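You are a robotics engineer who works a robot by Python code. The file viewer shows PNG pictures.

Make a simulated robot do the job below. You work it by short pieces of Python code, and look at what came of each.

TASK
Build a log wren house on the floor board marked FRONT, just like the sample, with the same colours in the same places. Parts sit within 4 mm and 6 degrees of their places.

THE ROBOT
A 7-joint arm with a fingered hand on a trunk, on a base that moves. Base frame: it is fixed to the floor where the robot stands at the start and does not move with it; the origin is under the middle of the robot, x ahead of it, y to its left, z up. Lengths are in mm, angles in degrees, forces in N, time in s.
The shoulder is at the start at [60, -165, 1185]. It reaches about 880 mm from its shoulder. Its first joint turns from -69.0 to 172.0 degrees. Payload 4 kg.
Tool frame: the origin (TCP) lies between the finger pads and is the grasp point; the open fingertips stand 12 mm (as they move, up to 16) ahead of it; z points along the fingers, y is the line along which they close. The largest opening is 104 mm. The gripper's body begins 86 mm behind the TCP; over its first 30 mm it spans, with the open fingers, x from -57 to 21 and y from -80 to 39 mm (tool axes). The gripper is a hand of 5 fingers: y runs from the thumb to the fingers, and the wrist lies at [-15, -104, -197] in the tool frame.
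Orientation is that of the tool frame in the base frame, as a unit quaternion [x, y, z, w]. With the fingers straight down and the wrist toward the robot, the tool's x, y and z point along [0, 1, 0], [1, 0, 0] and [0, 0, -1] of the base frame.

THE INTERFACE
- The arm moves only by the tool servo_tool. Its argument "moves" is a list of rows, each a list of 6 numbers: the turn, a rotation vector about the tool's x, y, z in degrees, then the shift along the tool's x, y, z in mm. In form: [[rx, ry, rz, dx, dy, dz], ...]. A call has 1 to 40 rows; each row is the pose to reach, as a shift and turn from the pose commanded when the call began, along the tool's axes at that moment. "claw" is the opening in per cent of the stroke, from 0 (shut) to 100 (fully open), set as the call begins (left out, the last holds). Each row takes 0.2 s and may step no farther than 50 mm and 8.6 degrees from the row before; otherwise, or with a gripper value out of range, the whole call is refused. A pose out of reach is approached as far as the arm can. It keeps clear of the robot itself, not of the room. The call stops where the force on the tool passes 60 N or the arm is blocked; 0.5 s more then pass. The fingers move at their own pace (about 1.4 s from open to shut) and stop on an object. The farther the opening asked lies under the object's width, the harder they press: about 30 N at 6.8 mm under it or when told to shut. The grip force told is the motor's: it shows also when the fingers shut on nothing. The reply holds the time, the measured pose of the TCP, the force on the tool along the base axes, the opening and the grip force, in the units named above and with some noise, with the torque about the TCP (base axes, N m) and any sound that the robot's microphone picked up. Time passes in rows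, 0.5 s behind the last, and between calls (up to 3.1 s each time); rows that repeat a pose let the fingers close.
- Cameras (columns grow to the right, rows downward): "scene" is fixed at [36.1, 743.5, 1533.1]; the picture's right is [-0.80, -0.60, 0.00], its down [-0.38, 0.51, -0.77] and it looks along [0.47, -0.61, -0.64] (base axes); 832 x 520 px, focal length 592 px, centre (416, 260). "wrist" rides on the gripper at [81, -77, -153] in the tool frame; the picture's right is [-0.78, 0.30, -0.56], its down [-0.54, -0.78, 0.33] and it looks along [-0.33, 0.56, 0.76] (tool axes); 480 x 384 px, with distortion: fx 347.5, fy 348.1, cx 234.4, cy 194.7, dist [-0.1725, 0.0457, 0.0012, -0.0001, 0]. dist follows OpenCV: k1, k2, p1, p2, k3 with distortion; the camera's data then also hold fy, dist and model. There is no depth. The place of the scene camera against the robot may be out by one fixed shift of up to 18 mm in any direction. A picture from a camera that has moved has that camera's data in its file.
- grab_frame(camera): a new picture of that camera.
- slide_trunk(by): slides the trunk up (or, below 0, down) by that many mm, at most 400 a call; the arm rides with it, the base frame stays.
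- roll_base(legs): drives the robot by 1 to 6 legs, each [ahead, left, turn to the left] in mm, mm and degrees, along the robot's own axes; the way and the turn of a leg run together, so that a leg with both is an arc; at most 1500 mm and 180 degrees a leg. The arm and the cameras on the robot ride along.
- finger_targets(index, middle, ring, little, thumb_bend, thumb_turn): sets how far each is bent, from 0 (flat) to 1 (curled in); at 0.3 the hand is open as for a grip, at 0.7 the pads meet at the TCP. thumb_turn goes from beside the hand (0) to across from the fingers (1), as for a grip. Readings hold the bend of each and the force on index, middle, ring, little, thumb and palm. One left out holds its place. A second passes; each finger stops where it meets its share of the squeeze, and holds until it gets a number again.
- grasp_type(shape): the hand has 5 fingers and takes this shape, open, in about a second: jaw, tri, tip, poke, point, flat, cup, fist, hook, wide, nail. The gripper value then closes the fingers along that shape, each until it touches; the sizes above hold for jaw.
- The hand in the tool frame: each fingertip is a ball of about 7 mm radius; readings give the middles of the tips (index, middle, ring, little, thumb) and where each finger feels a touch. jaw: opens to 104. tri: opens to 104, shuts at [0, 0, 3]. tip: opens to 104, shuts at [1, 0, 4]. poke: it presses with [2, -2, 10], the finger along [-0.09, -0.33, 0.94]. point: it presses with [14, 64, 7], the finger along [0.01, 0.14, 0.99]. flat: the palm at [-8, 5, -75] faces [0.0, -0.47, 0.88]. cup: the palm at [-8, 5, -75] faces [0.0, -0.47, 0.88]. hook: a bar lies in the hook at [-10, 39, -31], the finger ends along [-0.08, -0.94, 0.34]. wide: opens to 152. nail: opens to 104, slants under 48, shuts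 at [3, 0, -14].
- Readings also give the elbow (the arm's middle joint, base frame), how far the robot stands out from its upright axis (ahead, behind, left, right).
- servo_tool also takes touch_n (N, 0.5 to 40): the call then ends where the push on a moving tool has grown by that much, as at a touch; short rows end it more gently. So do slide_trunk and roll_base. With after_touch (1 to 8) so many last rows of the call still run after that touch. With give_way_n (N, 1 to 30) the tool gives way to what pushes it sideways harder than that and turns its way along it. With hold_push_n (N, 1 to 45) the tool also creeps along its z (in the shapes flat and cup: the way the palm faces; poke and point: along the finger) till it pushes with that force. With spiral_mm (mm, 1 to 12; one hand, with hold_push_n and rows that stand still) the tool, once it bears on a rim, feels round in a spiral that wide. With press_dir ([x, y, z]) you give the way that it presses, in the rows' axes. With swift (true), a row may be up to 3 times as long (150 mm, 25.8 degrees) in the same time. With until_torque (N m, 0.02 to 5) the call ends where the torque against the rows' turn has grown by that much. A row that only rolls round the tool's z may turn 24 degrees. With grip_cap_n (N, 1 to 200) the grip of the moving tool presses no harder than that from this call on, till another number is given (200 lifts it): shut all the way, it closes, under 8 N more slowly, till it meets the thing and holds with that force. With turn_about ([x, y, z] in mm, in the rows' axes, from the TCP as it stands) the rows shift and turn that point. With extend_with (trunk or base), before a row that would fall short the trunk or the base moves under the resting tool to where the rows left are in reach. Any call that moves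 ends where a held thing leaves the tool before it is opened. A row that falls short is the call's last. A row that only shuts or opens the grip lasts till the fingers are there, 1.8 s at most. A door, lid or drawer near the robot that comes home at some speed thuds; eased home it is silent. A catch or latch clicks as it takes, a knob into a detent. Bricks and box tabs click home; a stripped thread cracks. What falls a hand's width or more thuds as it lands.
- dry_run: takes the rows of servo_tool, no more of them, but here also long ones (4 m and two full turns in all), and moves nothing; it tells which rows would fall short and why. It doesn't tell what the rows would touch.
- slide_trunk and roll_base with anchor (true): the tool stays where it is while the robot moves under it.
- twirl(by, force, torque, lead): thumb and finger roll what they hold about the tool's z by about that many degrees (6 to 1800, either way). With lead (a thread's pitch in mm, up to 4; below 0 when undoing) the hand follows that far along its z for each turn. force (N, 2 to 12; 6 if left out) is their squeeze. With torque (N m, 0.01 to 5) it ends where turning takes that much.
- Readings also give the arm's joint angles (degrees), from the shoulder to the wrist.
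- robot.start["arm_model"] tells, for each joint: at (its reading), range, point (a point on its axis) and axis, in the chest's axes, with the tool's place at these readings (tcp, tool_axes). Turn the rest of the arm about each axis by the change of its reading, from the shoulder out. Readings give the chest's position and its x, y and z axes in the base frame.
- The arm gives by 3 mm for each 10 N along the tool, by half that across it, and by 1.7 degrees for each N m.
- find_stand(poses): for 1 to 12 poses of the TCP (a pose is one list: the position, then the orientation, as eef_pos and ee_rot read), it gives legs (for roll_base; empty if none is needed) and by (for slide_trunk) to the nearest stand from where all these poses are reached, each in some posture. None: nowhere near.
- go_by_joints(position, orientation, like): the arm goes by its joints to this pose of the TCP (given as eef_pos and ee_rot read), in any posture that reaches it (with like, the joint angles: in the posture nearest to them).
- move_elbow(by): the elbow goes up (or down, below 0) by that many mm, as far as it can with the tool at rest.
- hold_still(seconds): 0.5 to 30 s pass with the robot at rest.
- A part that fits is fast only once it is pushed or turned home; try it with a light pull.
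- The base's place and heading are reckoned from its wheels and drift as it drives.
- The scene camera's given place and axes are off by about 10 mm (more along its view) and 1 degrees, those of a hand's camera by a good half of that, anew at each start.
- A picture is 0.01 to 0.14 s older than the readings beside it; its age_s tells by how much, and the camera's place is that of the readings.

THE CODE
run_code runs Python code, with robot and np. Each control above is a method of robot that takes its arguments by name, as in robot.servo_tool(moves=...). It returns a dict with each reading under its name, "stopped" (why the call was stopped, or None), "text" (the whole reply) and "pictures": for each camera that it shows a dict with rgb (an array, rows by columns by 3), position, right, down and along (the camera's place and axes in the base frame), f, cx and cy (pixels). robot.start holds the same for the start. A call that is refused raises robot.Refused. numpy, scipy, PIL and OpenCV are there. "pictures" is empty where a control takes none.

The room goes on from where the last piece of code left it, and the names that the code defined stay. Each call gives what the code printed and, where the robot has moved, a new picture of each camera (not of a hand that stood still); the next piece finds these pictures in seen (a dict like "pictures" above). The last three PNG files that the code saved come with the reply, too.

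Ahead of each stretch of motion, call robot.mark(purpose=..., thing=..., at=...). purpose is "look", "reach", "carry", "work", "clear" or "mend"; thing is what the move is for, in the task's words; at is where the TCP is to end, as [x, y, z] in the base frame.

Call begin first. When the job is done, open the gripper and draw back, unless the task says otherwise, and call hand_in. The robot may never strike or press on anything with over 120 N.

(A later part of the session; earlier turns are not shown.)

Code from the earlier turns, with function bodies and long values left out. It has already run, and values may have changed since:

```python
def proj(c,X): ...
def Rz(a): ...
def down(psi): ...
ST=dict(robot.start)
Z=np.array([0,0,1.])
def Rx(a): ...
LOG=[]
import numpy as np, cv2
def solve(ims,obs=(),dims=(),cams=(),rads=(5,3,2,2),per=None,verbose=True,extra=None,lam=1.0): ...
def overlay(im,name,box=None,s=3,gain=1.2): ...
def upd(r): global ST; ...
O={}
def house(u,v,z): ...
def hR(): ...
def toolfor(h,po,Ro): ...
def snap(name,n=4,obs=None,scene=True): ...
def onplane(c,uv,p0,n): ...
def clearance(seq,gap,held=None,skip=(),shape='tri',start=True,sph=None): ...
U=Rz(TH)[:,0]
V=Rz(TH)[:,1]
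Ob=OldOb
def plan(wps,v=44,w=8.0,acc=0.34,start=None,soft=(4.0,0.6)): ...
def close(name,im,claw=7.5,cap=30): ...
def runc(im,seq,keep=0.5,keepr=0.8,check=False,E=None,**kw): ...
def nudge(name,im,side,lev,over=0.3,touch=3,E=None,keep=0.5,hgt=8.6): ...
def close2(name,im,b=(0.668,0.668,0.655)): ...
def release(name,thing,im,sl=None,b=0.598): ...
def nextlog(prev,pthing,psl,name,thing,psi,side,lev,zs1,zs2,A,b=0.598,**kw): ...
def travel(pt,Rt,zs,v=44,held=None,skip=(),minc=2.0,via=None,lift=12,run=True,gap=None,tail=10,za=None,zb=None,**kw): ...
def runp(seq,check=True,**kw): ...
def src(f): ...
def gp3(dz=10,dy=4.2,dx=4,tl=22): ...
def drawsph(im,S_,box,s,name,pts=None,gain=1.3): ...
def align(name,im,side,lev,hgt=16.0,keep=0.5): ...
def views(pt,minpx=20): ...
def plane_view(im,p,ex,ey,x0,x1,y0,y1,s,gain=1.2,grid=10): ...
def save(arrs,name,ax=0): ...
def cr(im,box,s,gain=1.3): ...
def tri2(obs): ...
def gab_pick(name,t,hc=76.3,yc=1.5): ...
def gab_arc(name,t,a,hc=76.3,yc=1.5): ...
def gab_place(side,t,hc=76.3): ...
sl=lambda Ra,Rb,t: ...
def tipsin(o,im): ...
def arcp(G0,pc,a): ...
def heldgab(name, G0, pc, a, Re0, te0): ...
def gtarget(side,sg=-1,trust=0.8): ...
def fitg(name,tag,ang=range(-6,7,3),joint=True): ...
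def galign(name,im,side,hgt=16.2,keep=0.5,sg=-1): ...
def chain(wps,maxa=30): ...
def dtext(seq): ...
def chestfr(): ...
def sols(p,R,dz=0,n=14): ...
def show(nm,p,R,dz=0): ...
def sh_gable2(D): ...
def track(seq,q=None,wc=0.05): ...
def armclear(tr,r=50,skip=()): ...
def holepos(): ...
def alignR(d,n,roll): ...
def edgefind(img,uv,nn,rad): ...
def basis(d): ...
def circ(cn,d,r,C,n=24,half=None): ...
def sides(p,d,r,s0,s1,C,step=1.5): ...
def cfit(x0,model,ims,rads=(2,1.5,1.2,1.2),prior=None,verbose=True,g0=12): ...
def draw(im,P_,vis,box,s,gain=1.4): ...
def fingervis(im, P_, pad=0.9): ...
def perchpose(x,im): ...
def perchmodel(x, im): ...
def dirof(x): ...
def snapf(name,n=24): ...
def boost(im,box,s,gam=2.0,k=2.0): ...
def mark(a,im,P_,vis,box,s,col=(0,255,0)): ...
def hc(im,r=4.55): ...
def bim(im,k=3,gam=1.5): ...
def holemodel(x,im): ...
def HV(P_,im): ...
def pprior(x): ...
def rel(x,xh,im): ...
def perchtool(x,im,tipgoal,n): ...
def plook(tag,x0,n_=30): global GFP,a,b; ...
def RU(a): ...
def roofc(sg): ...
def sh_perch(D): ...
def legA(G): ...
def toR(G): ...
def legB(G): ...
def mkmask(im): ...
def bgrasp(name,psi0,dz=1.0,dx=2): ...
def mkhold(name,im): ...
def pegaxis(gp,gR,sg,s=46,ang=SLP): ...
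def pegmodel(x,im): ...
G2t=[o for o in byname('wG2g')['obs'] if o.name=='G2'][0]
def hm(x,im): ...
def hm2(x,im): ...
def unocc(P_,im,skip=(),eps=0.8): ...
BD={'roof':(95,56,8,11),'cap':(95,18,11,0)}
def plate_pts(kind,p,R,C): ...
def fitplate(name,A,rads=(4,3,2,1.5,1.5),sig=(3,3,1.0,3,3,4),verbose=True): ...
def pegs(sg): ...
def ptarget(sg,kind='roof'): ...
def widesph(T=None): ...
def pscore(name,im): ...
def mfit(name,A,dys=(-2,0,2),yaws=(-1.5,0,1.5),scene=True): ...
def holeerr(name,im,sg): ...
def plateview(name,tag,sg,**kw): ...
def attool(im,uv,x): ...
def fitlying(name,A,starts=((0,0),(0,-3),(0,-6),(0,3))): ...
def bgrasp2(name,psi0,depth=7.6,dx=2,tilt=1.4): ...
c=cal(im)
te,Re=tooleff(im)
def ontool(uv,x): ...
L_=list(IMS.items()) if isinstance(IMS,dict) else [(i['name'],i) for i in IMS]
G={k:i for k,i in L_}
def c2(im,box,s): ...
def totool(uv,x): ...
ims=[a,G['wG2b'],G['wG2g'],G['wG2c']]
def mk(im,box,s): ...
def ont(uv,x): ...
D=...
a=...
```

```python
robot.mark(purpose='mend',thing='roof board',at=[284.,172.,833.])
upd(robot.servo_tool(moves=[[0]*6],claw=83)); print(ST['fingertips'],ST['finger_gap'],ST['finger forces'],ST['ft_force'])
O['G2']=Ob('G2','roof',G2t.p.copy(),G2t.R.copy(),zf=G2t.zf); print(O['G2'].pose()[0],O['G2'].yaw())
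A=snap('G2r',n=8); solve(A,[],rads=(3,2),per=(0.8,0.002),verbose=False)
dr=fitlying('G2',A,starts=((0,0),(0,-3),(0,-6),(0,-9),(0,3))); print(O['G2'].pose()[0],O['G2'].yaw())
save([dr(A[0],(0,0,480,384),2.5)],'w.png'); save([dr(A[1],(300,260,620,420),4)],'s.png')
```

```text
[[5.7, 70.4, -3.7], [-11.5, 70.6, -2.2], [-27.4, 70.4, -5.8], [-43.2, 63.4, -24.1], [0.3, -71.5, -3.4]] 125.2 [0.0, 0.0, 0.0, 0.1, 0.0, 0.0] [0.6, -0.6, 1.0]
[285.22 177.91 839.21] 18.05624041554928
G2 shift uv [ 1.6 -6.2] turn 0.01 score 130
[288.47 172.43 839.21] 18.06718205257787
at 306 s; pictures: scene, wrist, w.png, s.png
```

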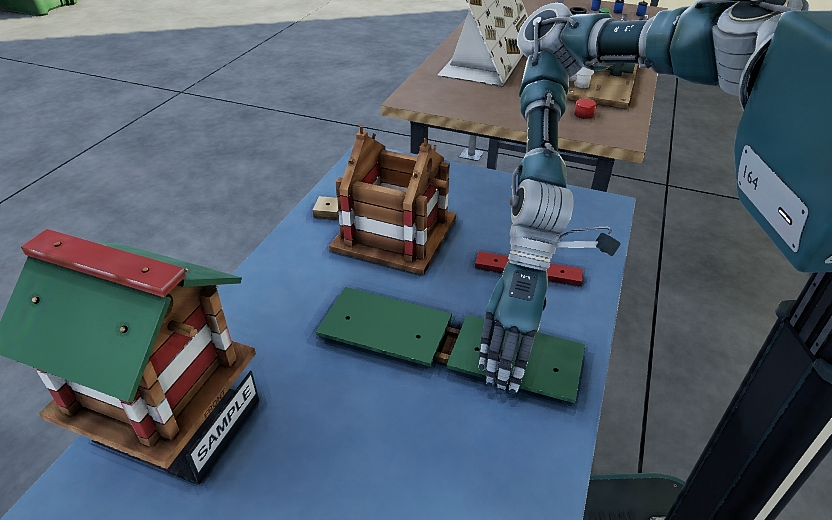

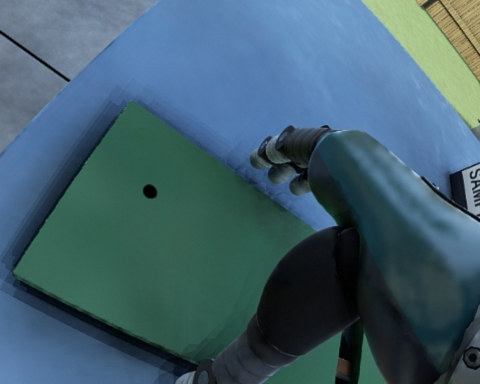

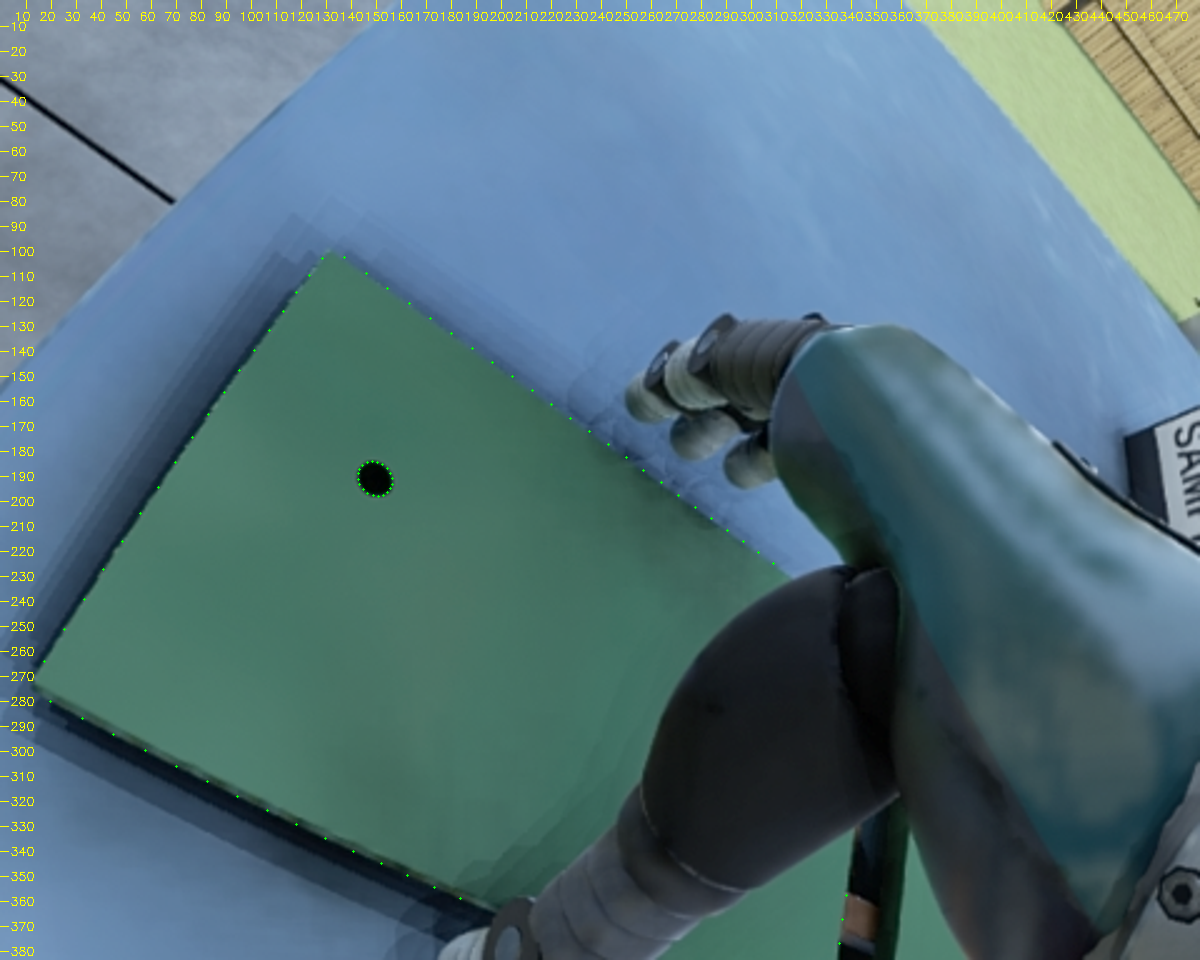

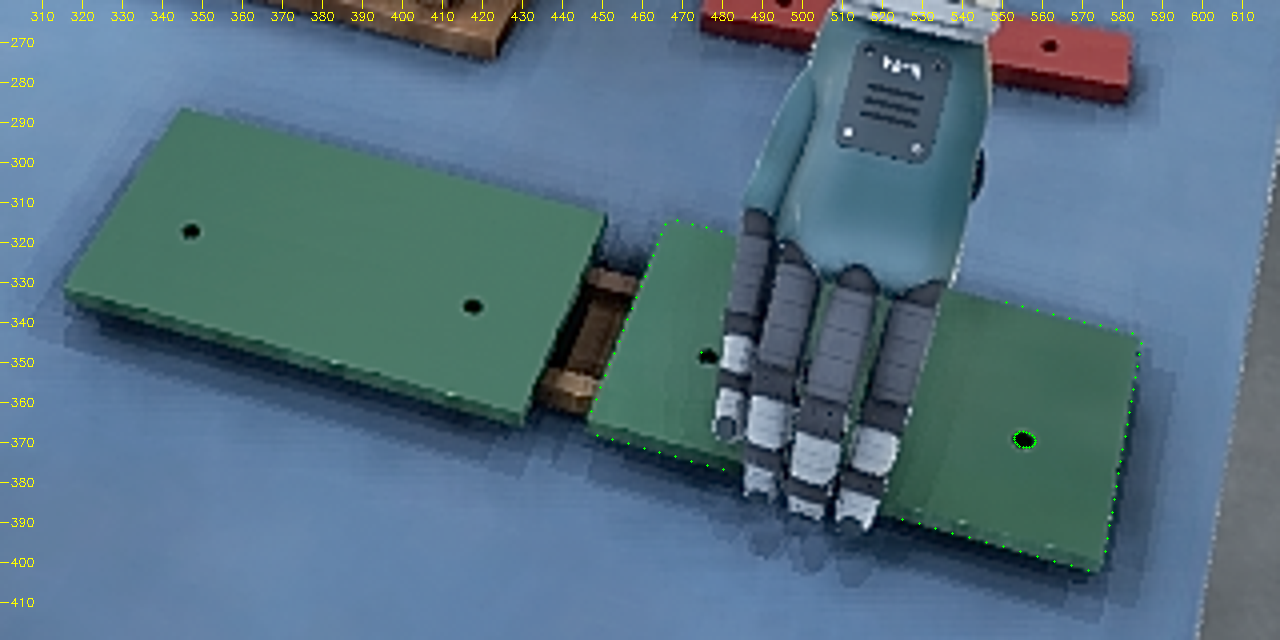

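```python
def bgrasp3(name,psi0,dth=9.5,dmid=7.4,yaw=9.0,off=0.0):
    p,R=O[name].pose(); psi=O[name].yaw()+90; psi+=180*np.round((psi0-psi)/180)
    th=np.array([0,-64,-1.5]); mi=np.array([-11,60,3.2]); ri=np.array([-27.4,57.4,0.4]); Rb=down(psi)
    def Rof(l): return Rb@Rx(-l)@Rb.T@down(psi+yaw)
    from scipy.optimize import brentq
    l=brentq(lambda l:(Rof(l)@(mi-th))[2]-(dth-dmid),-10,10); Rt=Rof(l)
    cen=Rt@(th+(mi+ri)/2)/2; pt=p-cen+off*Rb[:,1]; pt[2]=p[2]-dth-(Rt@th)[2]
    return pt,Rt,l
pg,Rg,l=bgrasp3('G2',108); print(pg,l)
p,R=O['G2'].pose()
print('closed',((np.array([[6,60,1],[-11,60,3.2],[-27.4,57.4,.4],[-43,53,-17],[0,-64,-1.5]])@Rg.T+pg-p)@R).round(1).tolist())
print('open',((np.array(ST['fingertips'])@Rg.T+pg-p)@R).round(1).tolist())
hh=Ob('t','roof',Rg.T@(p-pg),Rg.T@R,held=True); pr_,Rr_=toolfor(hh,*ptarget(-1)); print(pr_)
show('pick2',pg,Rg); show('right',pr_,Rr_)
pg1,Rg1,l1=bgrasp3('G1',-72); p1,R1=O['G1'].pose(); h1=Ob('t','roof',Rg1.T@(p1-pg1),Rg1.T@R1,held=True); pl_,Rl_=toolfor(h1,*ptarget(1))
show('pick1',pg1,Rg1); show('left',pl_,Rl_)
```

```text
[278.71 170.42 831.67] 3.1354340090515453
closed [[-25.2, 59.4, -5.3], [-8.4, 62.2, -7.4], [8.2, 62.0, -4.6], [24.3, 59.2, 12.7], [0.1, -62.1, -9.5]]
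open [[-26.5, 69.4, -0.1], [-9.6, 72.4, -1.4], [6.2, 74.5, 2.3], [22.9, 69.1, 20.3], [1.0, -69.6, -8.0]]
[645.8  -19.94 983.93]
pick2 0 20 [27, 56, -67, 124, 58, -43, -20] el[401, -236, 1081] | 20 [-3, 36, -27, 124, -125, 69, 140] el[274, -236, 978] | 20 [1, 42, -34, 124, 57, -63, -35] el[309, -244, 1001]
right 0 21 [49, 69, -66, 45, -15, 94, 63] el[435, -257, 1175] | 18 [36, 64, -37, 45, -31, 97, 70] el[425, -254, 1142] | 10 [29, 54, -2, 45, 123, -105, -102] el[414, -227, 1093]
pick1 0 18 [79, 14, -117, 68, -102, 97, -18] el[445, 68, 1188] | 7 [68, 17, -97, 68, 60, -108, 158] el[439, 43, 1135] | 3 [30, -16, -4, 68, -52, -112, 100] el[229, 100, 988]
left 0 30 [85, 54, -93, 80, -86, 85, 131] el[484, -158, 1242] | 27 [81, 54, -86, 80, 91, -88, -49] el[483, -159, 1228] | 5 [-61, 141, 26, 80, -48, 58, 119] el[472, -92, 1375]
at 306 s; pictures: none, as the robot has not moved
```

```python
st=tooleff(A[0]); robot.mark(purpose='mend',thing='roof board',at=pg.tolist())
seq=plan([(pg+[0,0,6],Rg),(pg,Rg)],v=10,w=4,start=st,acc=.6,soft=(2.5,.7)); print(len(seq))
runc(A[0],seq,keep=.6,check=True); print(ST['fingertips'],ST['finger_gap'],ST['finger forces'])
A=snap('G2g3'); dr=fitlying('G2',A[:1],starts=((0,0),)); te,Re=tooleff(A[0]); p,R=O['G2'].pose(); print(((np.array(ST['fingertips'])@Re.T+te-p)@R).round(1).tolist())
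print('closed',((np.array([[6,60,1],[-11,60,3.2],[-27.4,57.4,.4],[-43,53,-17],[0,-64,-1.5]])@Re.T+te-p)@R).round(1).tolist())
save([dr(A[0],(0,0,480,384),2.5)],'w.png')
```

```text
5
E wG2r [-0.39  0.44 -0.68 -0.27  0.31 -0.36  0.34  0.33 -1.34]
  ran 5 F [0.0, -0.2, 0.4] M [-0.02, 0.03, -0.02] 
[[5.7, 70.4, -3.7], [-11.5, 70.6, -2.2], [-28.6, 70.2, -6.9], [-43.2, 63.4, -24.1], [0.3, -71.5, -3.4]] 124.9 [0.1, 0.1, 0.1, 0.1, 0.0, 0.0]
G2 shift uv [-0.1  1.1] turn -0.12 score 49
[[-26.9, 70.2, 1.1], [-9.9, 73.2, -0.3], [7.0, 75.3, 4.6], [22.5, 69.9, 21.5], [1.1, -68.8, -7.1]]
closed [[-25.5, 60.2, -4.2], [-8.7, 63.0, -6.2], [7.9, 62.9, -3.4], [24.0, 60.1, 13.9], [0.2, -61.2, -8.6]]
at 308 s; pictures: scene, wrist, w.png
```

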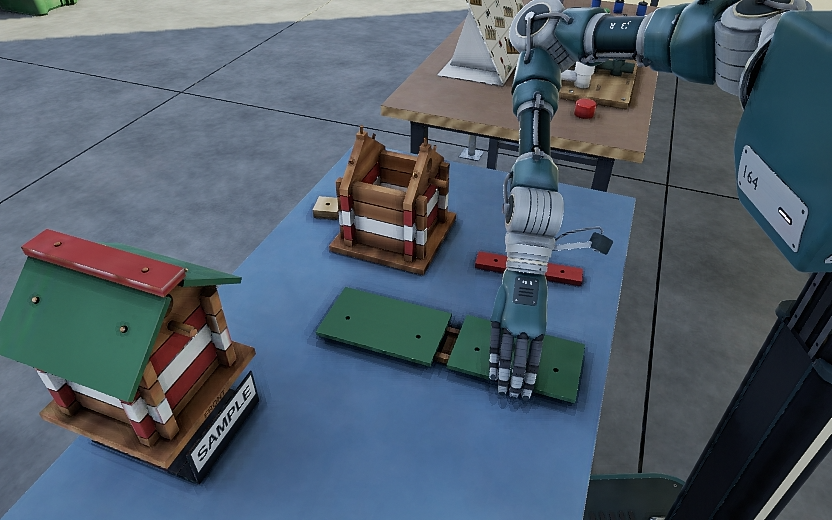

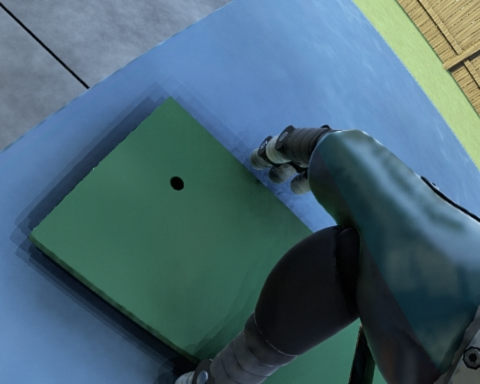

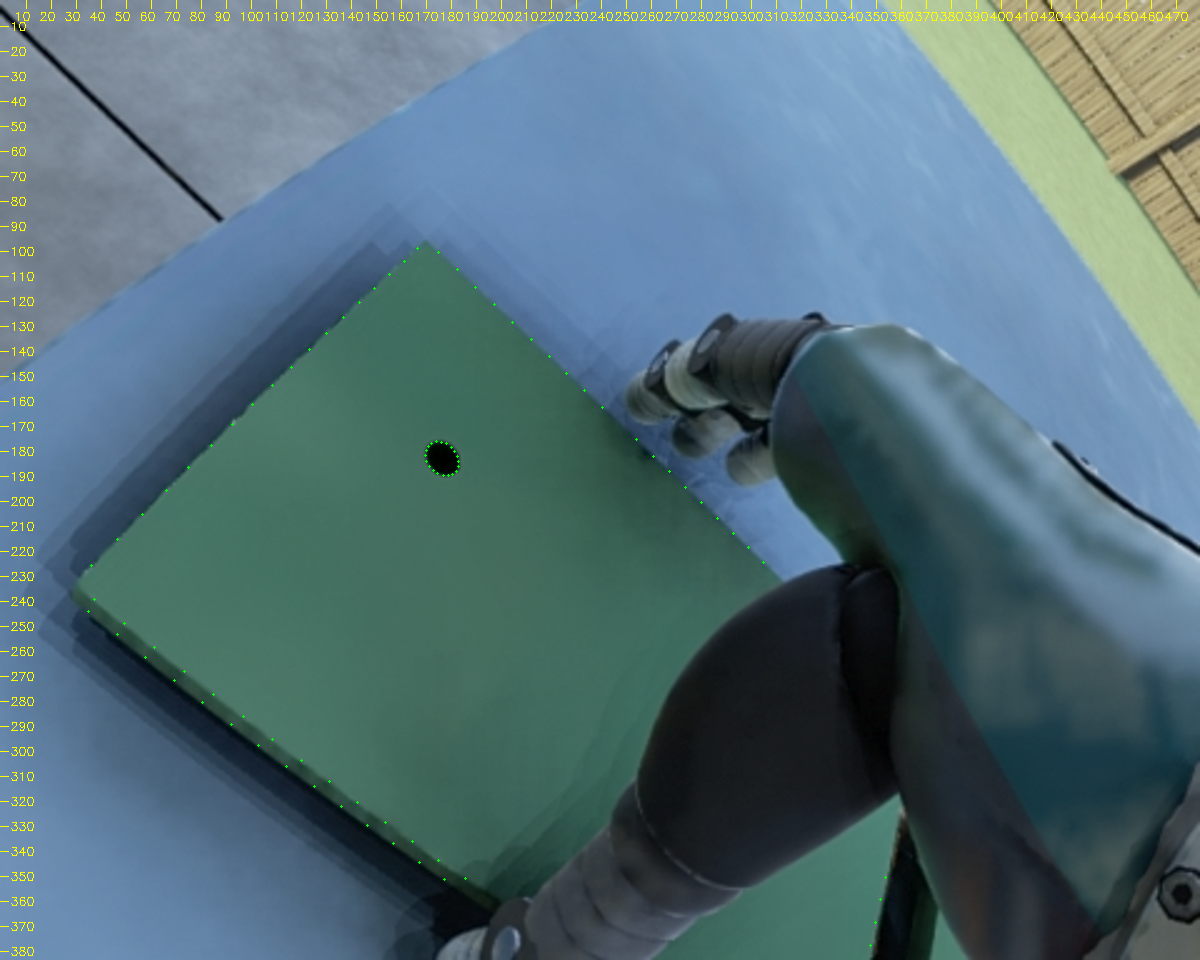

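```python
o=O['G2']; o.p=o.p-(-0.1*U+1.1*V); o.R=Rz(0.12)@o.R
A=snap('G2g3',n=8); solve(A,[],rads=(3,2),per=(0.8,0.002),verbose=False); print(np.round(A[0]['dp'],3))
te,Re=tooleff(A[0]); p,R=o.pose()
print('closed',((np.array([[6,60,1],[-11,60,3.2],[-27.4,57.4,.4],[-43,53,-17],[0,-64,-1.5]])@Re.T+te-p)@R).round(1).tolist())
# board in the tool frame from the wrist picture alone
keep_=O['G2']; h=mkhold('G2',A[0]); print(h.p.round(2)); dr=mfit('G2',A,scene=False,dys=(0,),yaws=(0,)); 
print('closed (wrist fit)',((np.array([[6,60,1],[-11,60,3.2],[-27.4,57.4,.4],[-43,53,-17],[0,-64,-1.5]])-h.p)@h.R).round(1).tolist()); O['G2']=keep_
```

```text
[-0.59  0.7  -0.01 -0.   -0.   -0.  ]
closed [[-25.4, 60.5, -5.0], [-8.7, 63.3, -7.0], [7.9, 63.2, -4.2], [24.0, 60.3, 13.1], [0.0, -61.0, -9.2]]
[-9.67 -3.39 -7.32]
wrist only [73. 87.] [-9.54 -3.48 -7.53] [3.41 0.39 9.08]
fit [-0.01 -0.01  0.    0.01  0.02 -0.01] sd [0.04 0.08 0.14 0.14 0.11 0.08] n [82] rms 0.14
  joint [72. 87.] [-9.56 -3.49 -7.53] [3.42 0.41 9.07]
closed (wrist fit) [[-25.4, 60.6, -5.0], [-8.6, 63.5, -7.0], [8.0, 63.3, -4.1], [24.1, 60.4, 13.2], [0.1, -60.8, -9.7]]
at 308 s; pictures: none, as the robot has not moved
```

```python
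def hs(): print(ST['clock'],ST['shape'],'gap',ST['finger_gap'],ST['finger_force'],'ff',ST['finger forces'],'bend',ST['bend'],'F',ST['ft_force'],'\n  tips',ST['fingertips'],'\n  touch',ST.get('touch'),ST['stopped'] or '')
upd(robot.servo_tool(moves=[[0]*6],claw=0,grip_cap_n=16)); hs()
B0=snap('G2c3',n=2,scene=False)
upd(robot.finger_targets(index=0.24)); hs(); print(ST['text'][:300])
B1=snap('G2c4',n=4,scene=False)
save([np.concatenate([c2(i[0],(235,120,345,230),7) for i in (B0,B1)],1),np.concatenate([c2(i[0],(165,314,275,384),7) for i in (B0,B1)],1)],'w.png')
```

```text
308.9 wide gap 115.2 4.8 ff [0.0, 0.6, 0.0, 0.1, 0.4, 0.1] bend [0.28, 0.32, 0.33, 0.34, 0.0, 1.0] F [0.2, 1.0, 0.5] 
  tips [[5.5, 64.4, -0.7], [-11.0, 57.1, 4.2], [-26.8, 56.0, 0.4], [-42.9, 54.7, -17.7], [0.5, -69.7, -4.2]] 
  touch [None, [-9.7, 49.8, 3.7], None, None, [-1.4, -60.3, -10.6]] 
309.8 fingers gap 118.3 3.0 ff [0.0, 2.5, 0.6, 0.1, 2.9, 0.0] bend [0.24, 0.32, 0.33, 0.36, 0.04, 0.97] F [-0.6, 0.1, 0.1] 
  tips [[6.7, 65.7, 0.1], [-11.0, 57.1, 4.2], [-26.9, 55.9, 0.0], [-42.5, 53.0, -18.0], [-0.3, -66.8, -2.5]] 
  touch [None, [-10.0, 51.7, 4.1], [-25.8, 49.6, -0.4], None, [-1.0, -59.8, -7.1]] 
clock: 309.8
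eef_pos: [277.9, 171.0, 834.2]
ee_rot: [-0.236, 0.971, 0.029, -0.001]
ft_force: [-0.6, 0.1, 0.1]
mean force: [0.01, -0.33, 0.4]
moment: [0.02, 0.04, -0.01]
finger_gap: 118.3
finger_force: 3.0
shape: fingers
bend: [0.24, 0.32, 0.33, 0.36, 0.04, 0.97]
finger forces: [0.0, 2.5, 0.6, 0.1, 2
at 310 s; pictures: scene, wrist, w.png
```

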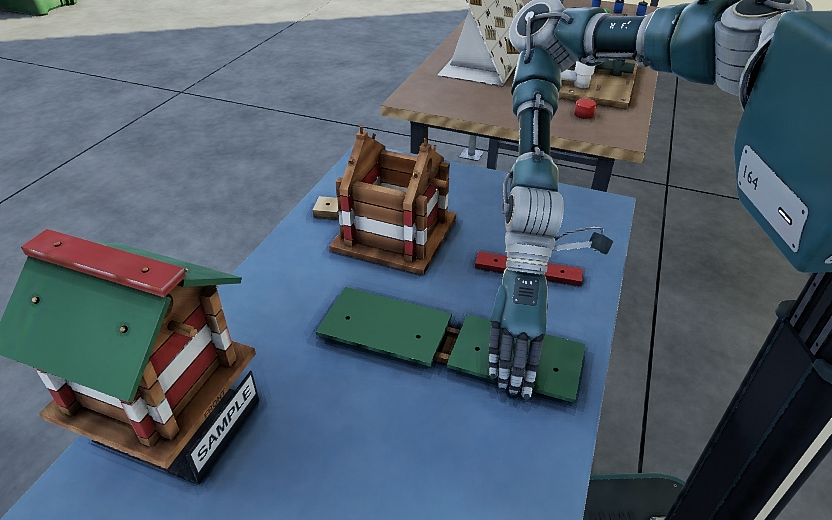

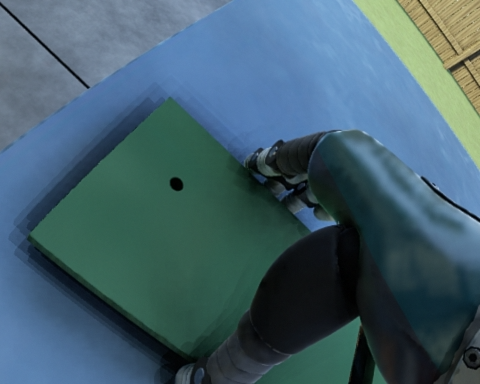

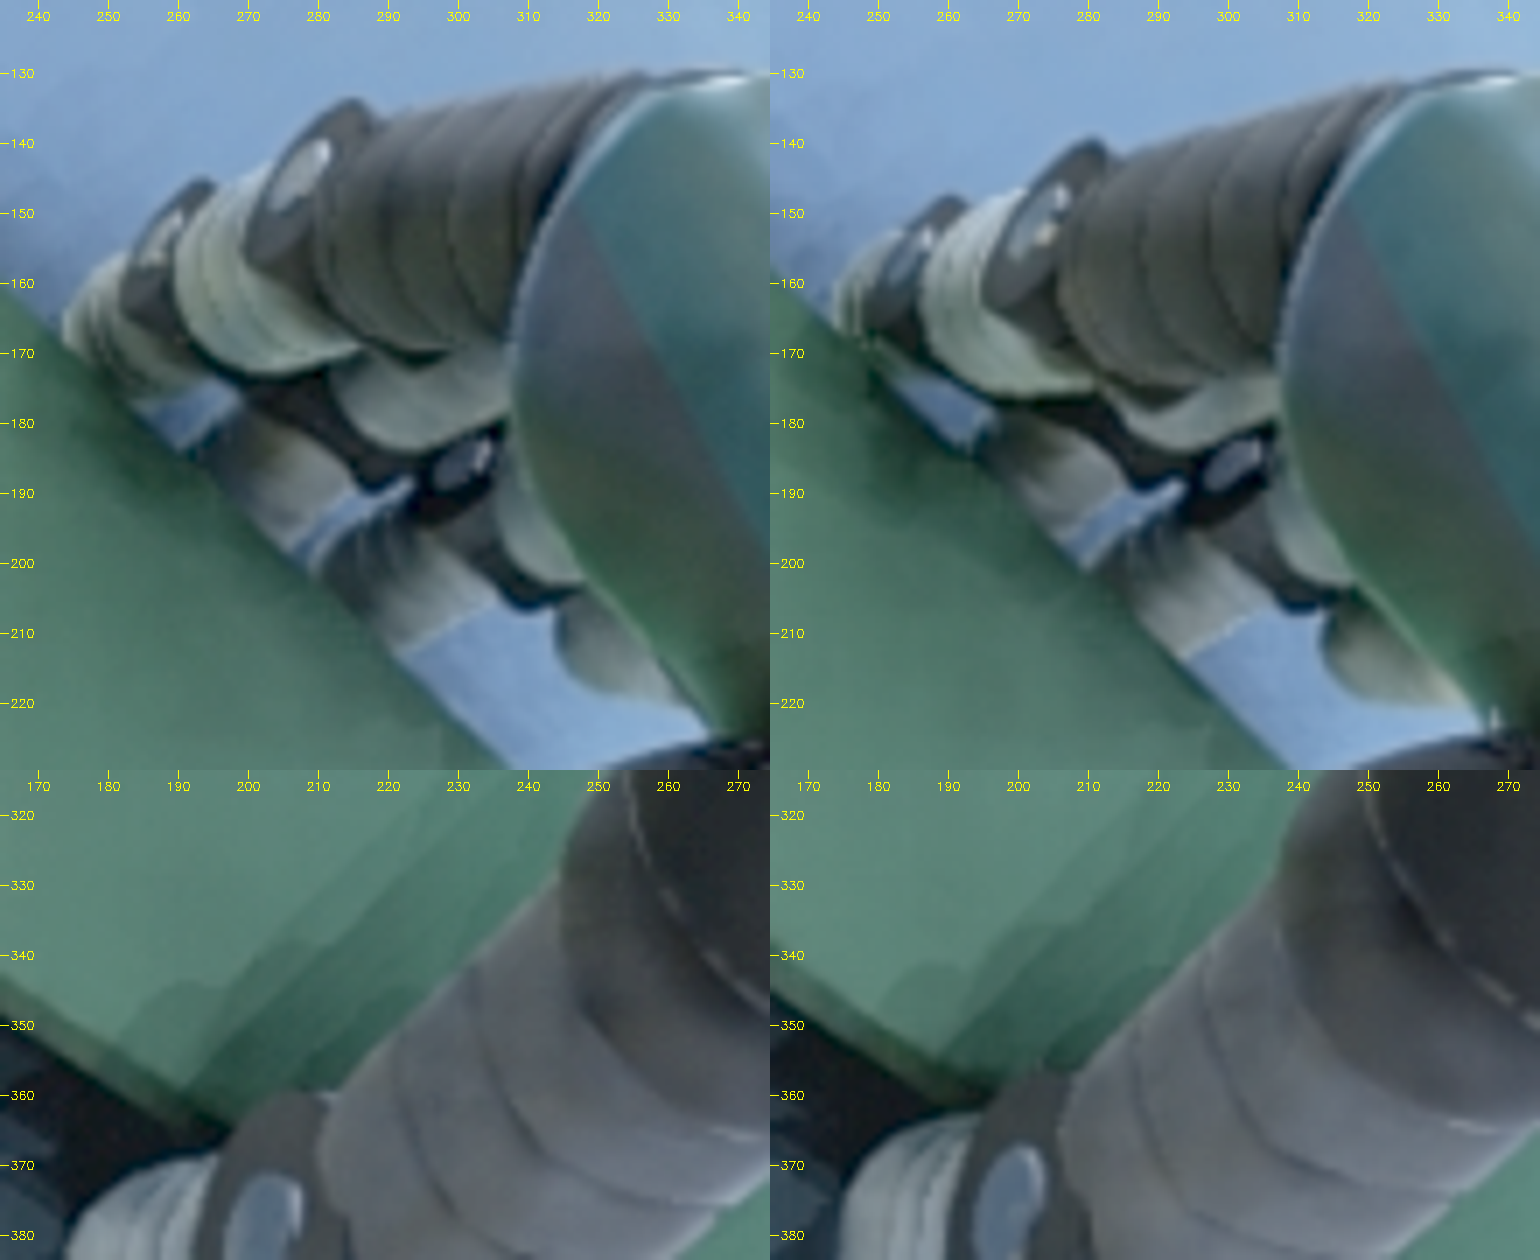

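```python
upd(robot.finger_targets(middle=0.345,ring=0.365)); hs(); print(ST.get('mean force'))
B2=snap('G2c5',n=4,scene=False)
save([np.concatenate([c2(i[0],(235,120,345,230),7) for i in (B1,B2)],1),np.concatenate([c2(i[0],(165,314,275,384),7) for i in (B1,B2)],1)],'w.png')
```

```text
310.7 fingers gap 121.3 8.2 ff [0.0, 4.6, 3.5, 0.1, 7.8, 0.1] bend [0.24, 0.34, 0.37, 0.36, 0.0, 0.96] F [-1.1, -0.2, 0.2] 
  tips [[6.2, 67.6, -1.2], [-12.1, 53.5, 3.8], [-27.6, 51.3, 0.0], [-42.5, 53.0, -18.0], [1.0, -68.7, -3.7]] 
  touch [None, [-10.0, 49.3, 4.0], [-27.6, 45.4, -0.1], None, [-0.2, -62.1, -10.3]] 
[-0.18, 0.43, 0.01]
at 311 s; pictures: scene, wrist, w.png
```

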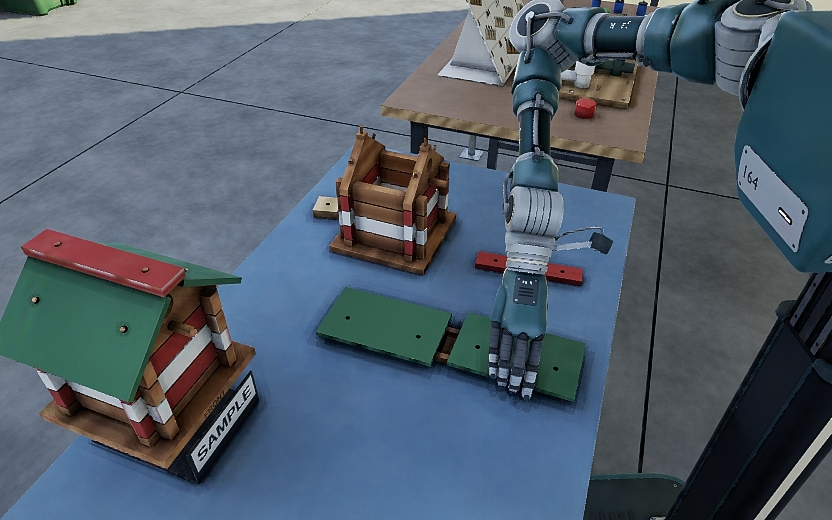

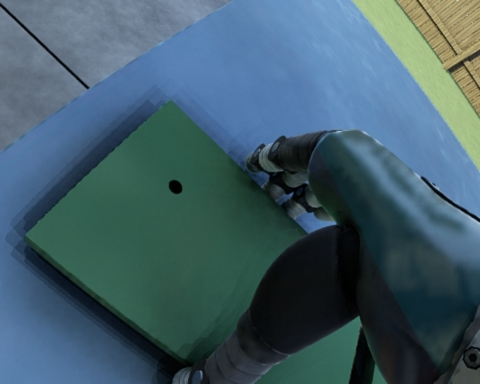

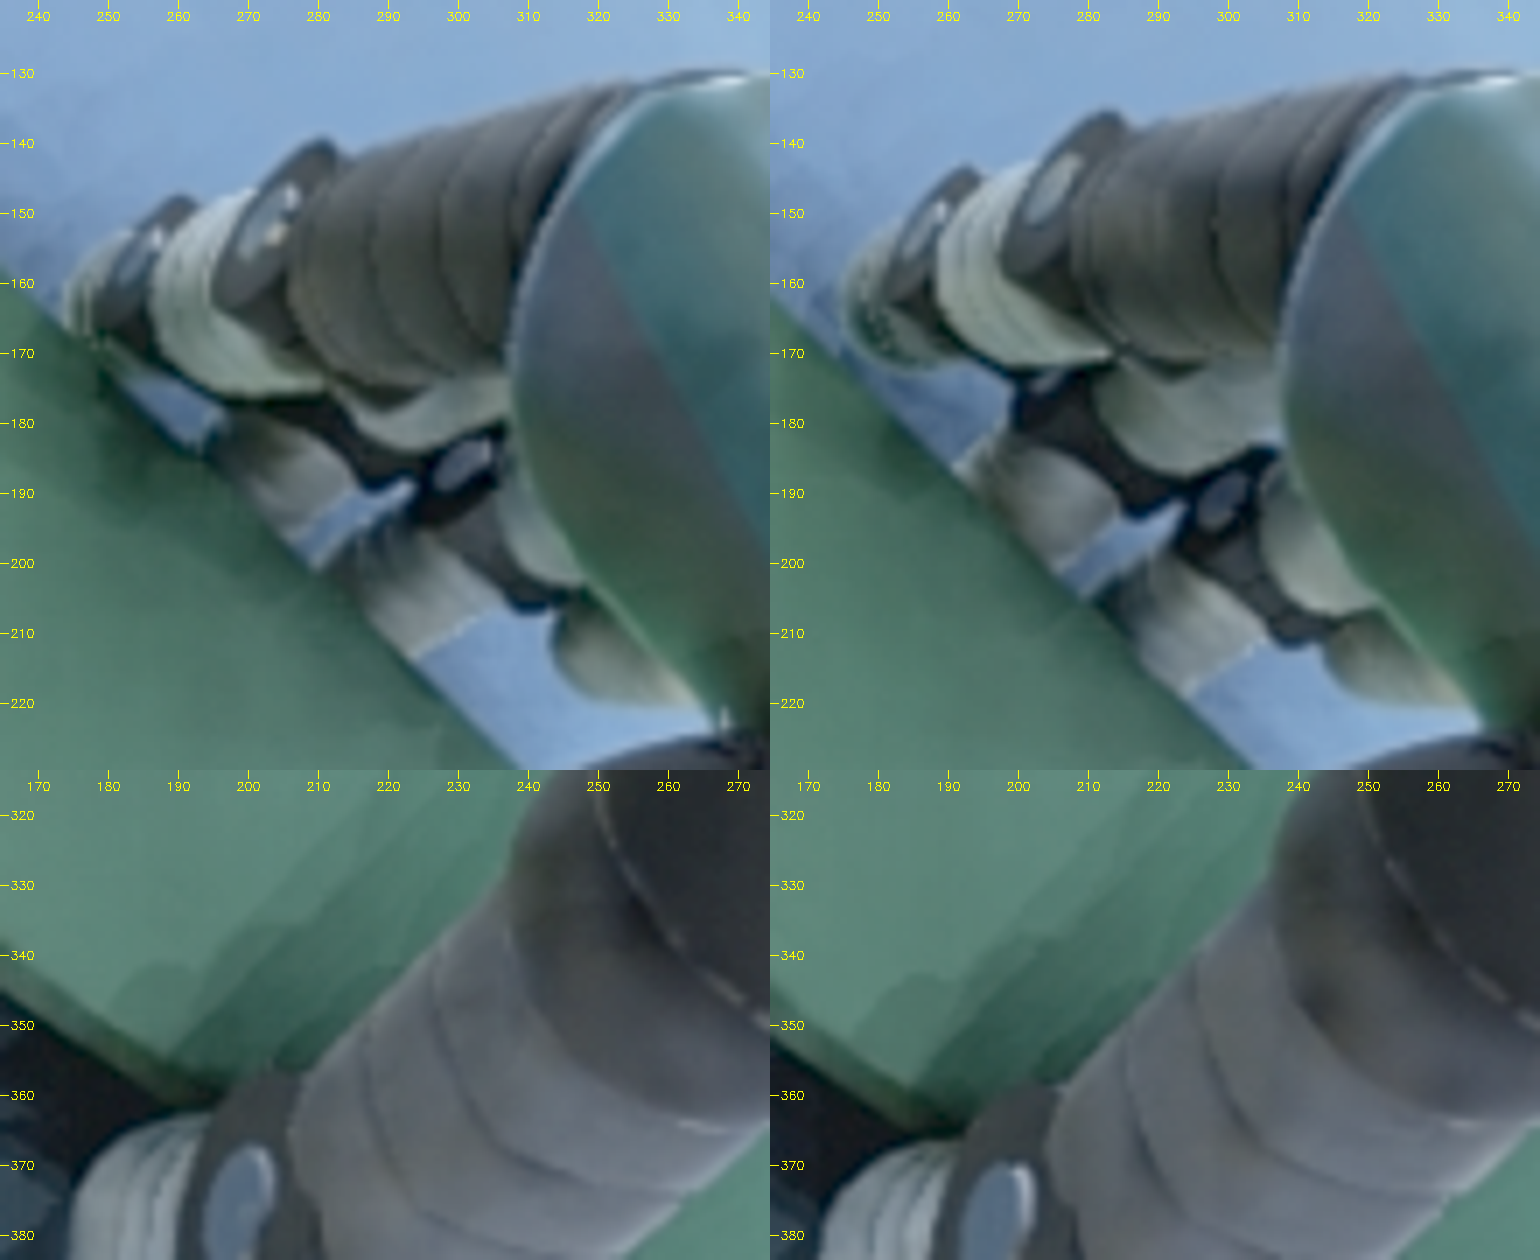

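```python
A=snap('G2c6',n=4); solve(A,[],rads=(3,2),per=(0.8,0.002),verbose=False); h=mkhold('G2',A[0]); h.p=h.p+[0,-2.5,0]; dr=mfit('G2',A,scene=False)
te,Re=tooleff(A[0]); robot.mark(purpose='carry',thing='roof board',at=toolfor(O['G2'],*ptarget(-1))[0].tolist())
upd(robot.servo_tool(moves=[[0,0,0]+(Re.T@(z*Z)).tolist() for z in (1,2.5,4.5,7,10)])); hs()
h0=O['G2']; O['G2']=Ob('G2l','roof',h0.p.copy(),h0.R.copy(),held=True); h=O['G2']
A=snap('G2l2'); dr=mfit('G2',A,scene=False); save([dr(A[0],(0,0,480,384),2.5)],'w.png'); save([dr(A[1],(420,260,620,420),5)],'s.png')
```

```text
wrist only [71. 81.] [-9.25 -6.98 -7.77] [ 3.74  0.26 10.25]
fit [-0.02 -0.02  0.01  0.01 -0.02  0.04] sd [0.04 0.08 0.14 0.16 0.12 0.08] n [73] rms 0.12
  joint [73. 81.] [-9.26 -7.01 -7.76] [ 3.75  0.24 10.29]
312.1 fingers gap 121.4 7.8 ff [0.0, 4.5, 3.5, 0.0, 8.0, 0.0] bend [0.24, 0.34, 0.37, 0.36, 0.0, 0.96] F [0.4, 0.0, -1.5] 
  tips [[6.2, 67.6, -1.2], [-12.1, 53.5, 3.8], [-27.7, 51.3, 1.0], [-42.5, 53.0, -18.0], [1.0, -68.7, -3.7]] 
  touch [None, [-11.4, 49.2, 4.5], [-26.8, 45.7, 0.0], None, [-0.1, -62.9, -10.4]] 
wrist only [73. 82.] [-9.22 -7.21 -7.72] [ 4.09  0.2  10.25]
fit [-0.01 -0.01  0.   -0.02 -0.03  0.03] sd [0.04 0.09 0.15 0.15 0.12 0.09] n [71] rms 0.1
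  joint [69. 82.] [-9.23 -7.21 -7.71] [ 4.07  0.17 10.28]
at 312 s; pictures: scene, wrist, w.png, s.png
```

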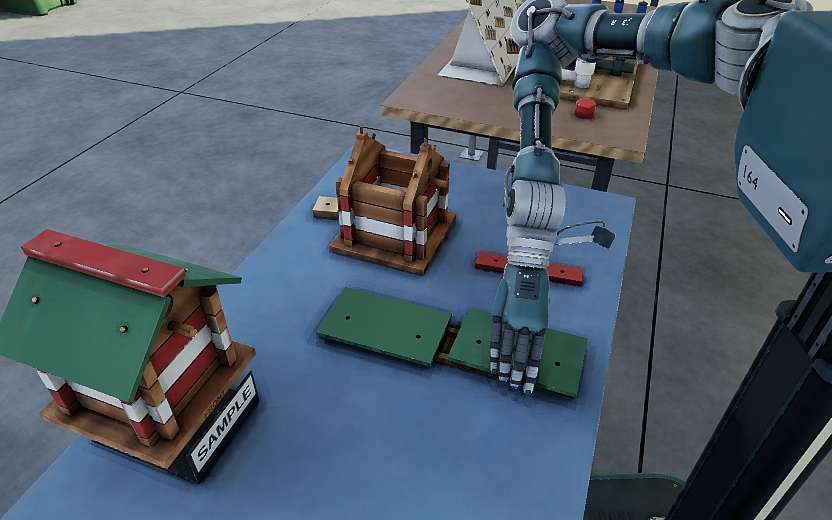

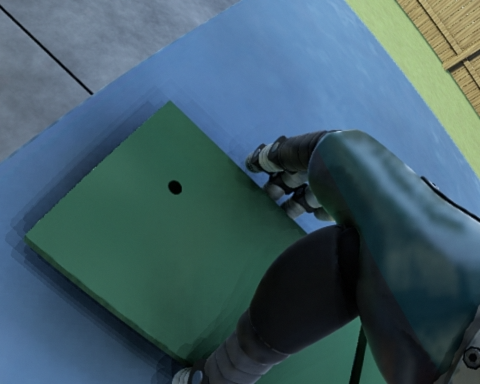

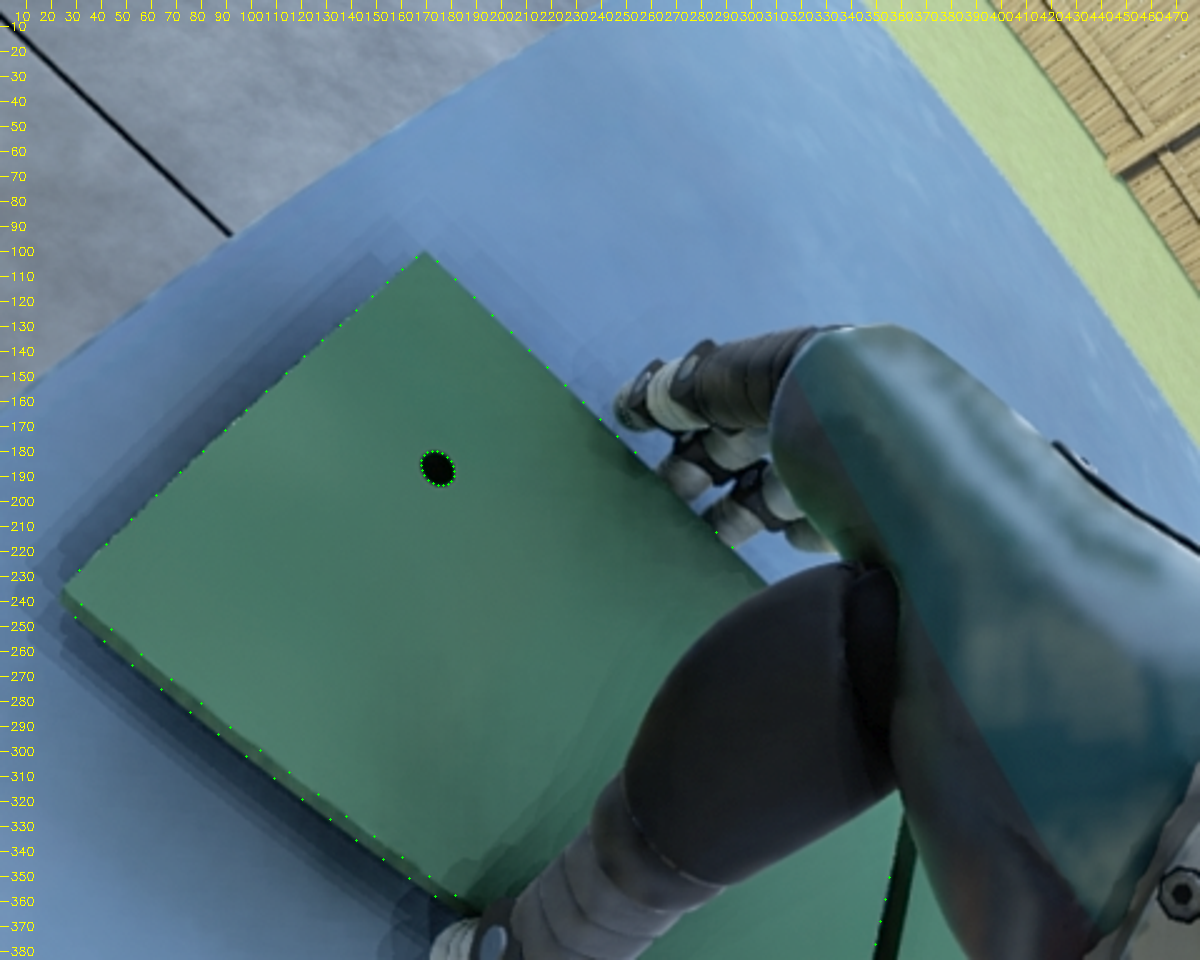

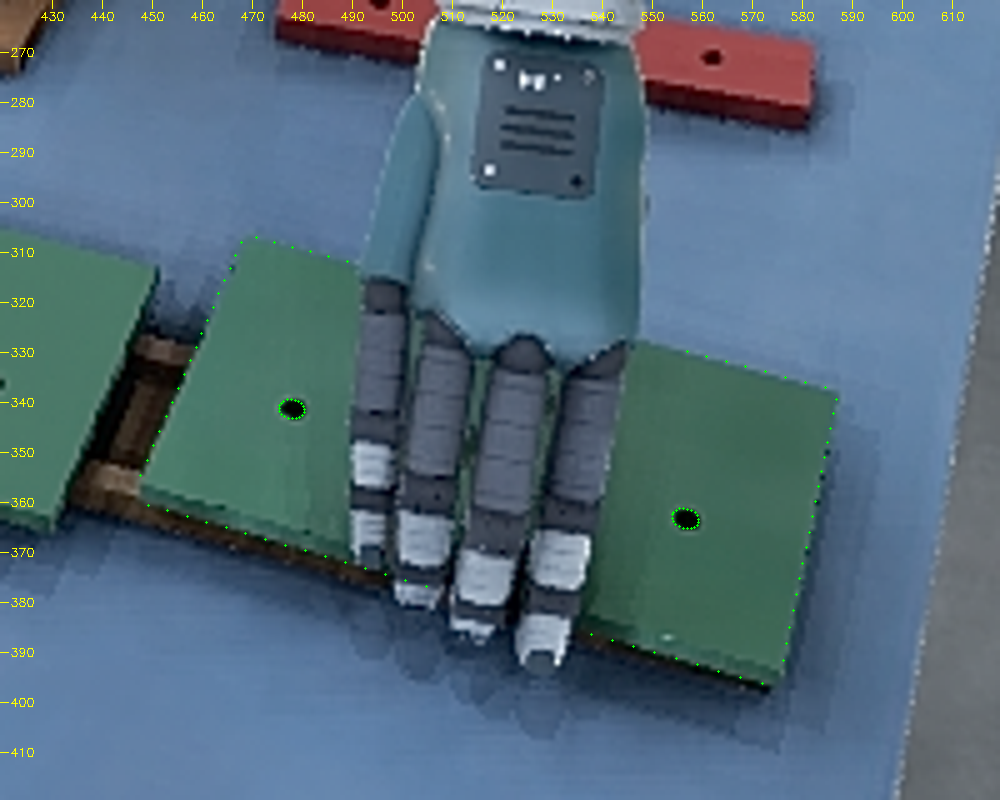

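```python
h=O['G2']; po,Ro=ptarget(-1); pt,Rt=toolfor(h,po,Ro); nr=Ro[:,2]; p0,R0=tooleff(A[0])
print(hR().T@(p0-house(0,0,0)),hR().T@(pt-house(0,0,0)),nr)
best=None
for wps in ([(p0+20*Z,R0),(p0+70*Z+25*U,R0),(house(-190,180,190),R0),(house(-60,70,270),sl(R0,Rt,.25)),(house(0,-60,268),sl(R0,Rt,.8)),(pt+60*nr,Rt),(pt+35*nr,Rt),(pt+18*nr,Rt)],
            [(p0+20*Z,R0),(p0+60*Z+30*U,R0),(house(-170,200,170),R0),(house(-40,110,258),R0),(house(0,-40,280),sl(R0,Rt,.5)),(pt+70*nr,Rt),(pt+35*nr,Rt),(pt+18*nr,Rt)]):
    seq=plan(wps,v=32,w=6,start=(p0,R0),acc=.25,soft=(3,.5)); print(len(seq)); t=dtext(seq); print(t)
    print(clearance(seq,110,held=h,sph=widesph()))
    tr=track(seq); print(armclear(tr,48)); print(np.round([x[0] if isinstance(x,tuple) else x for x in tr][-1]))
    if best is None: best=seq
```

```text
[-307.27  234.69   10.46] [ -9.65 -49.32 154.5 ] [ 0.17 -0.59  0.79]
25
every row is in reach
{'GF': (13.2, np.float64(25.0), 47), 'GB': (13.4, np.float64(25.0), 95), 'table': (16.4, np.float64(0.2), 4), 'G1': (22.6, np.float64(0.2), 38)}
(104.8, 'GF', 5)
[  41.   67.  -44.   45.  154.  -98. -112.]
26
every row is in reach
{'GF': (13.2, np.float64(26.0), 47), 'GB': (13.4, np.float64(26.0), 95), 'table': (16.4, np.float64(0.2), 4), 'G1': (22.6, np.float64(0.2), 38)}
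(95.5, 'GF', 4)
[  40.   66.  -43.   45.  154.  -98. -112.]
at 312 s; pictures: scene, wrist
```

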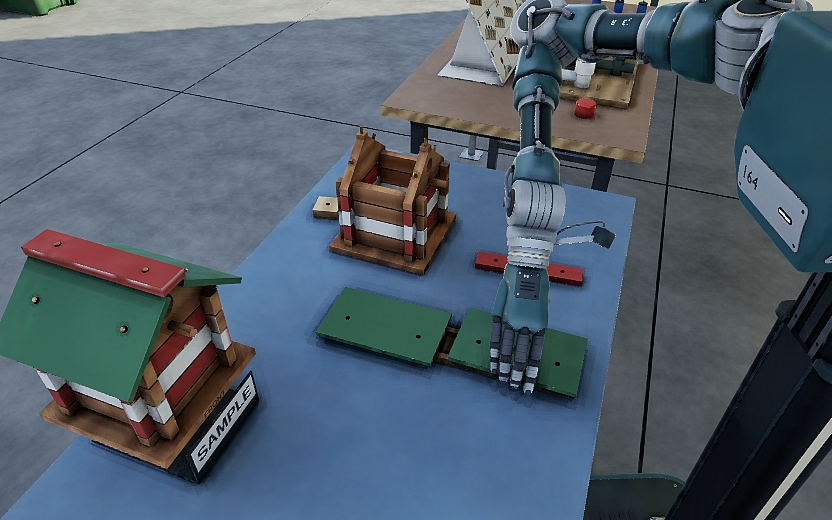

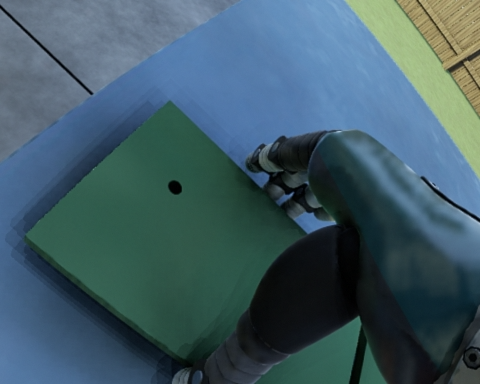

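```python
def pegclear(seq,h):
    P_=np.array([b+d*t for sg in(-1,0,1) for b,d in pegs(sg) for t in (6,13)]); l,w,t,hy=BD[h.kind]; out=[]
    for p,R in seq:
        X=np.abs((P_-(p+R@h.p))@(R@h.R)+[0,0,t/2])-[l/2 if l>150 else l,w/2 if l>150 else w,t/2]; out.append(np.linalg.norm(np.maximum(X,0),axis=1).min())
    return np.round(out)
print(BD); seq=best; print(pegclear(seq,h))
assert pegclear(seq,h)[:-4].min()>15
runp(seq); hs()
A,dr=plateview('G2','p',-1); save([dr(A[0],(0,0,480,384),2.5)],'w.png'); overlay(A[1],'s.png',(300,80,500,280),5)
```

```text
{'roof': (95, 56, 8, 11), 'cap': (95, 18, 11, 0)}
[231. 218. 200. 174. 147. 122.  98.  77.  60.  54.  56.  59.  48.  42.  46.  53.  60.  67.  69.  57.  40.  25.  15.   9.   5.]
  ran 25 rows; exec err uvz [0.7 0.7 1.6] [-0.22 -0.1   0.08] F [-0.2, -0.1, -0.2] q [  44.   69.  -54.   47.  160.  -96. -114.] 
318.2 fingers gap 121.5 8.2 ff [0.0, 4.4, 3.3, 0.0, 8.1, 0.0] bend [0.24, 0.34, 0.37, 0.36, 0.0, 0.96] F [-0.2, -0.1, -0.2] 
  tips [[6.2, 67.6, -1.2], [-11.5, 52.7, 3.6], [-27.4, 50.3, 0.9], [-42.5, 53.0, -18.0], [1.0, -68.7, -3.7]] 
  touch [None, [-11.3, 49.1, 3.7], [-27.0, 45.7, -1.0], None, [-0.3, -63.9, -9.3]] 
wrist only [70. 83.] [-9.56 -7.37 -7.41] [ 4.32  0.21 10.33]
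fit [-0.03 -0.01 -0.04  0.03  0.05 -0.03] sd [0.04 0.09 0.15 0.16 0.12 0.07] n [73] rms 0.15
  joint [68. 83.] [-9.59 -7.38 -7.45] [ 4.36  0.26 10.31]
rms {'wG2p': (0.24, 39), 'sG2p': (0.22, 149)}
holes-pegs (wrist) [[0.99, 1.97, 18.89], [1.09, 1.9, 18.83]]
fit [ 0.02  0.03  0.11 -0.12 -0.11  0.04] sd [0.04 0.08 0.1  0.1  0.08 0.06] n [76, 84] rms 0.13
holes-pegs (both)  [[0.99, 2.08, 18.73], [1.08, 1.91, 18.84]] floor [639.69  33.66] 16.48 dp [ 0.27 -0.29  0.18]
E G2p [ 1.27  0.49  0.39 -0.11  0.15 -0.09  1.16  0.19 -0.23]
at 318 s; pictures: scene, wrist, w.png, s.png
```

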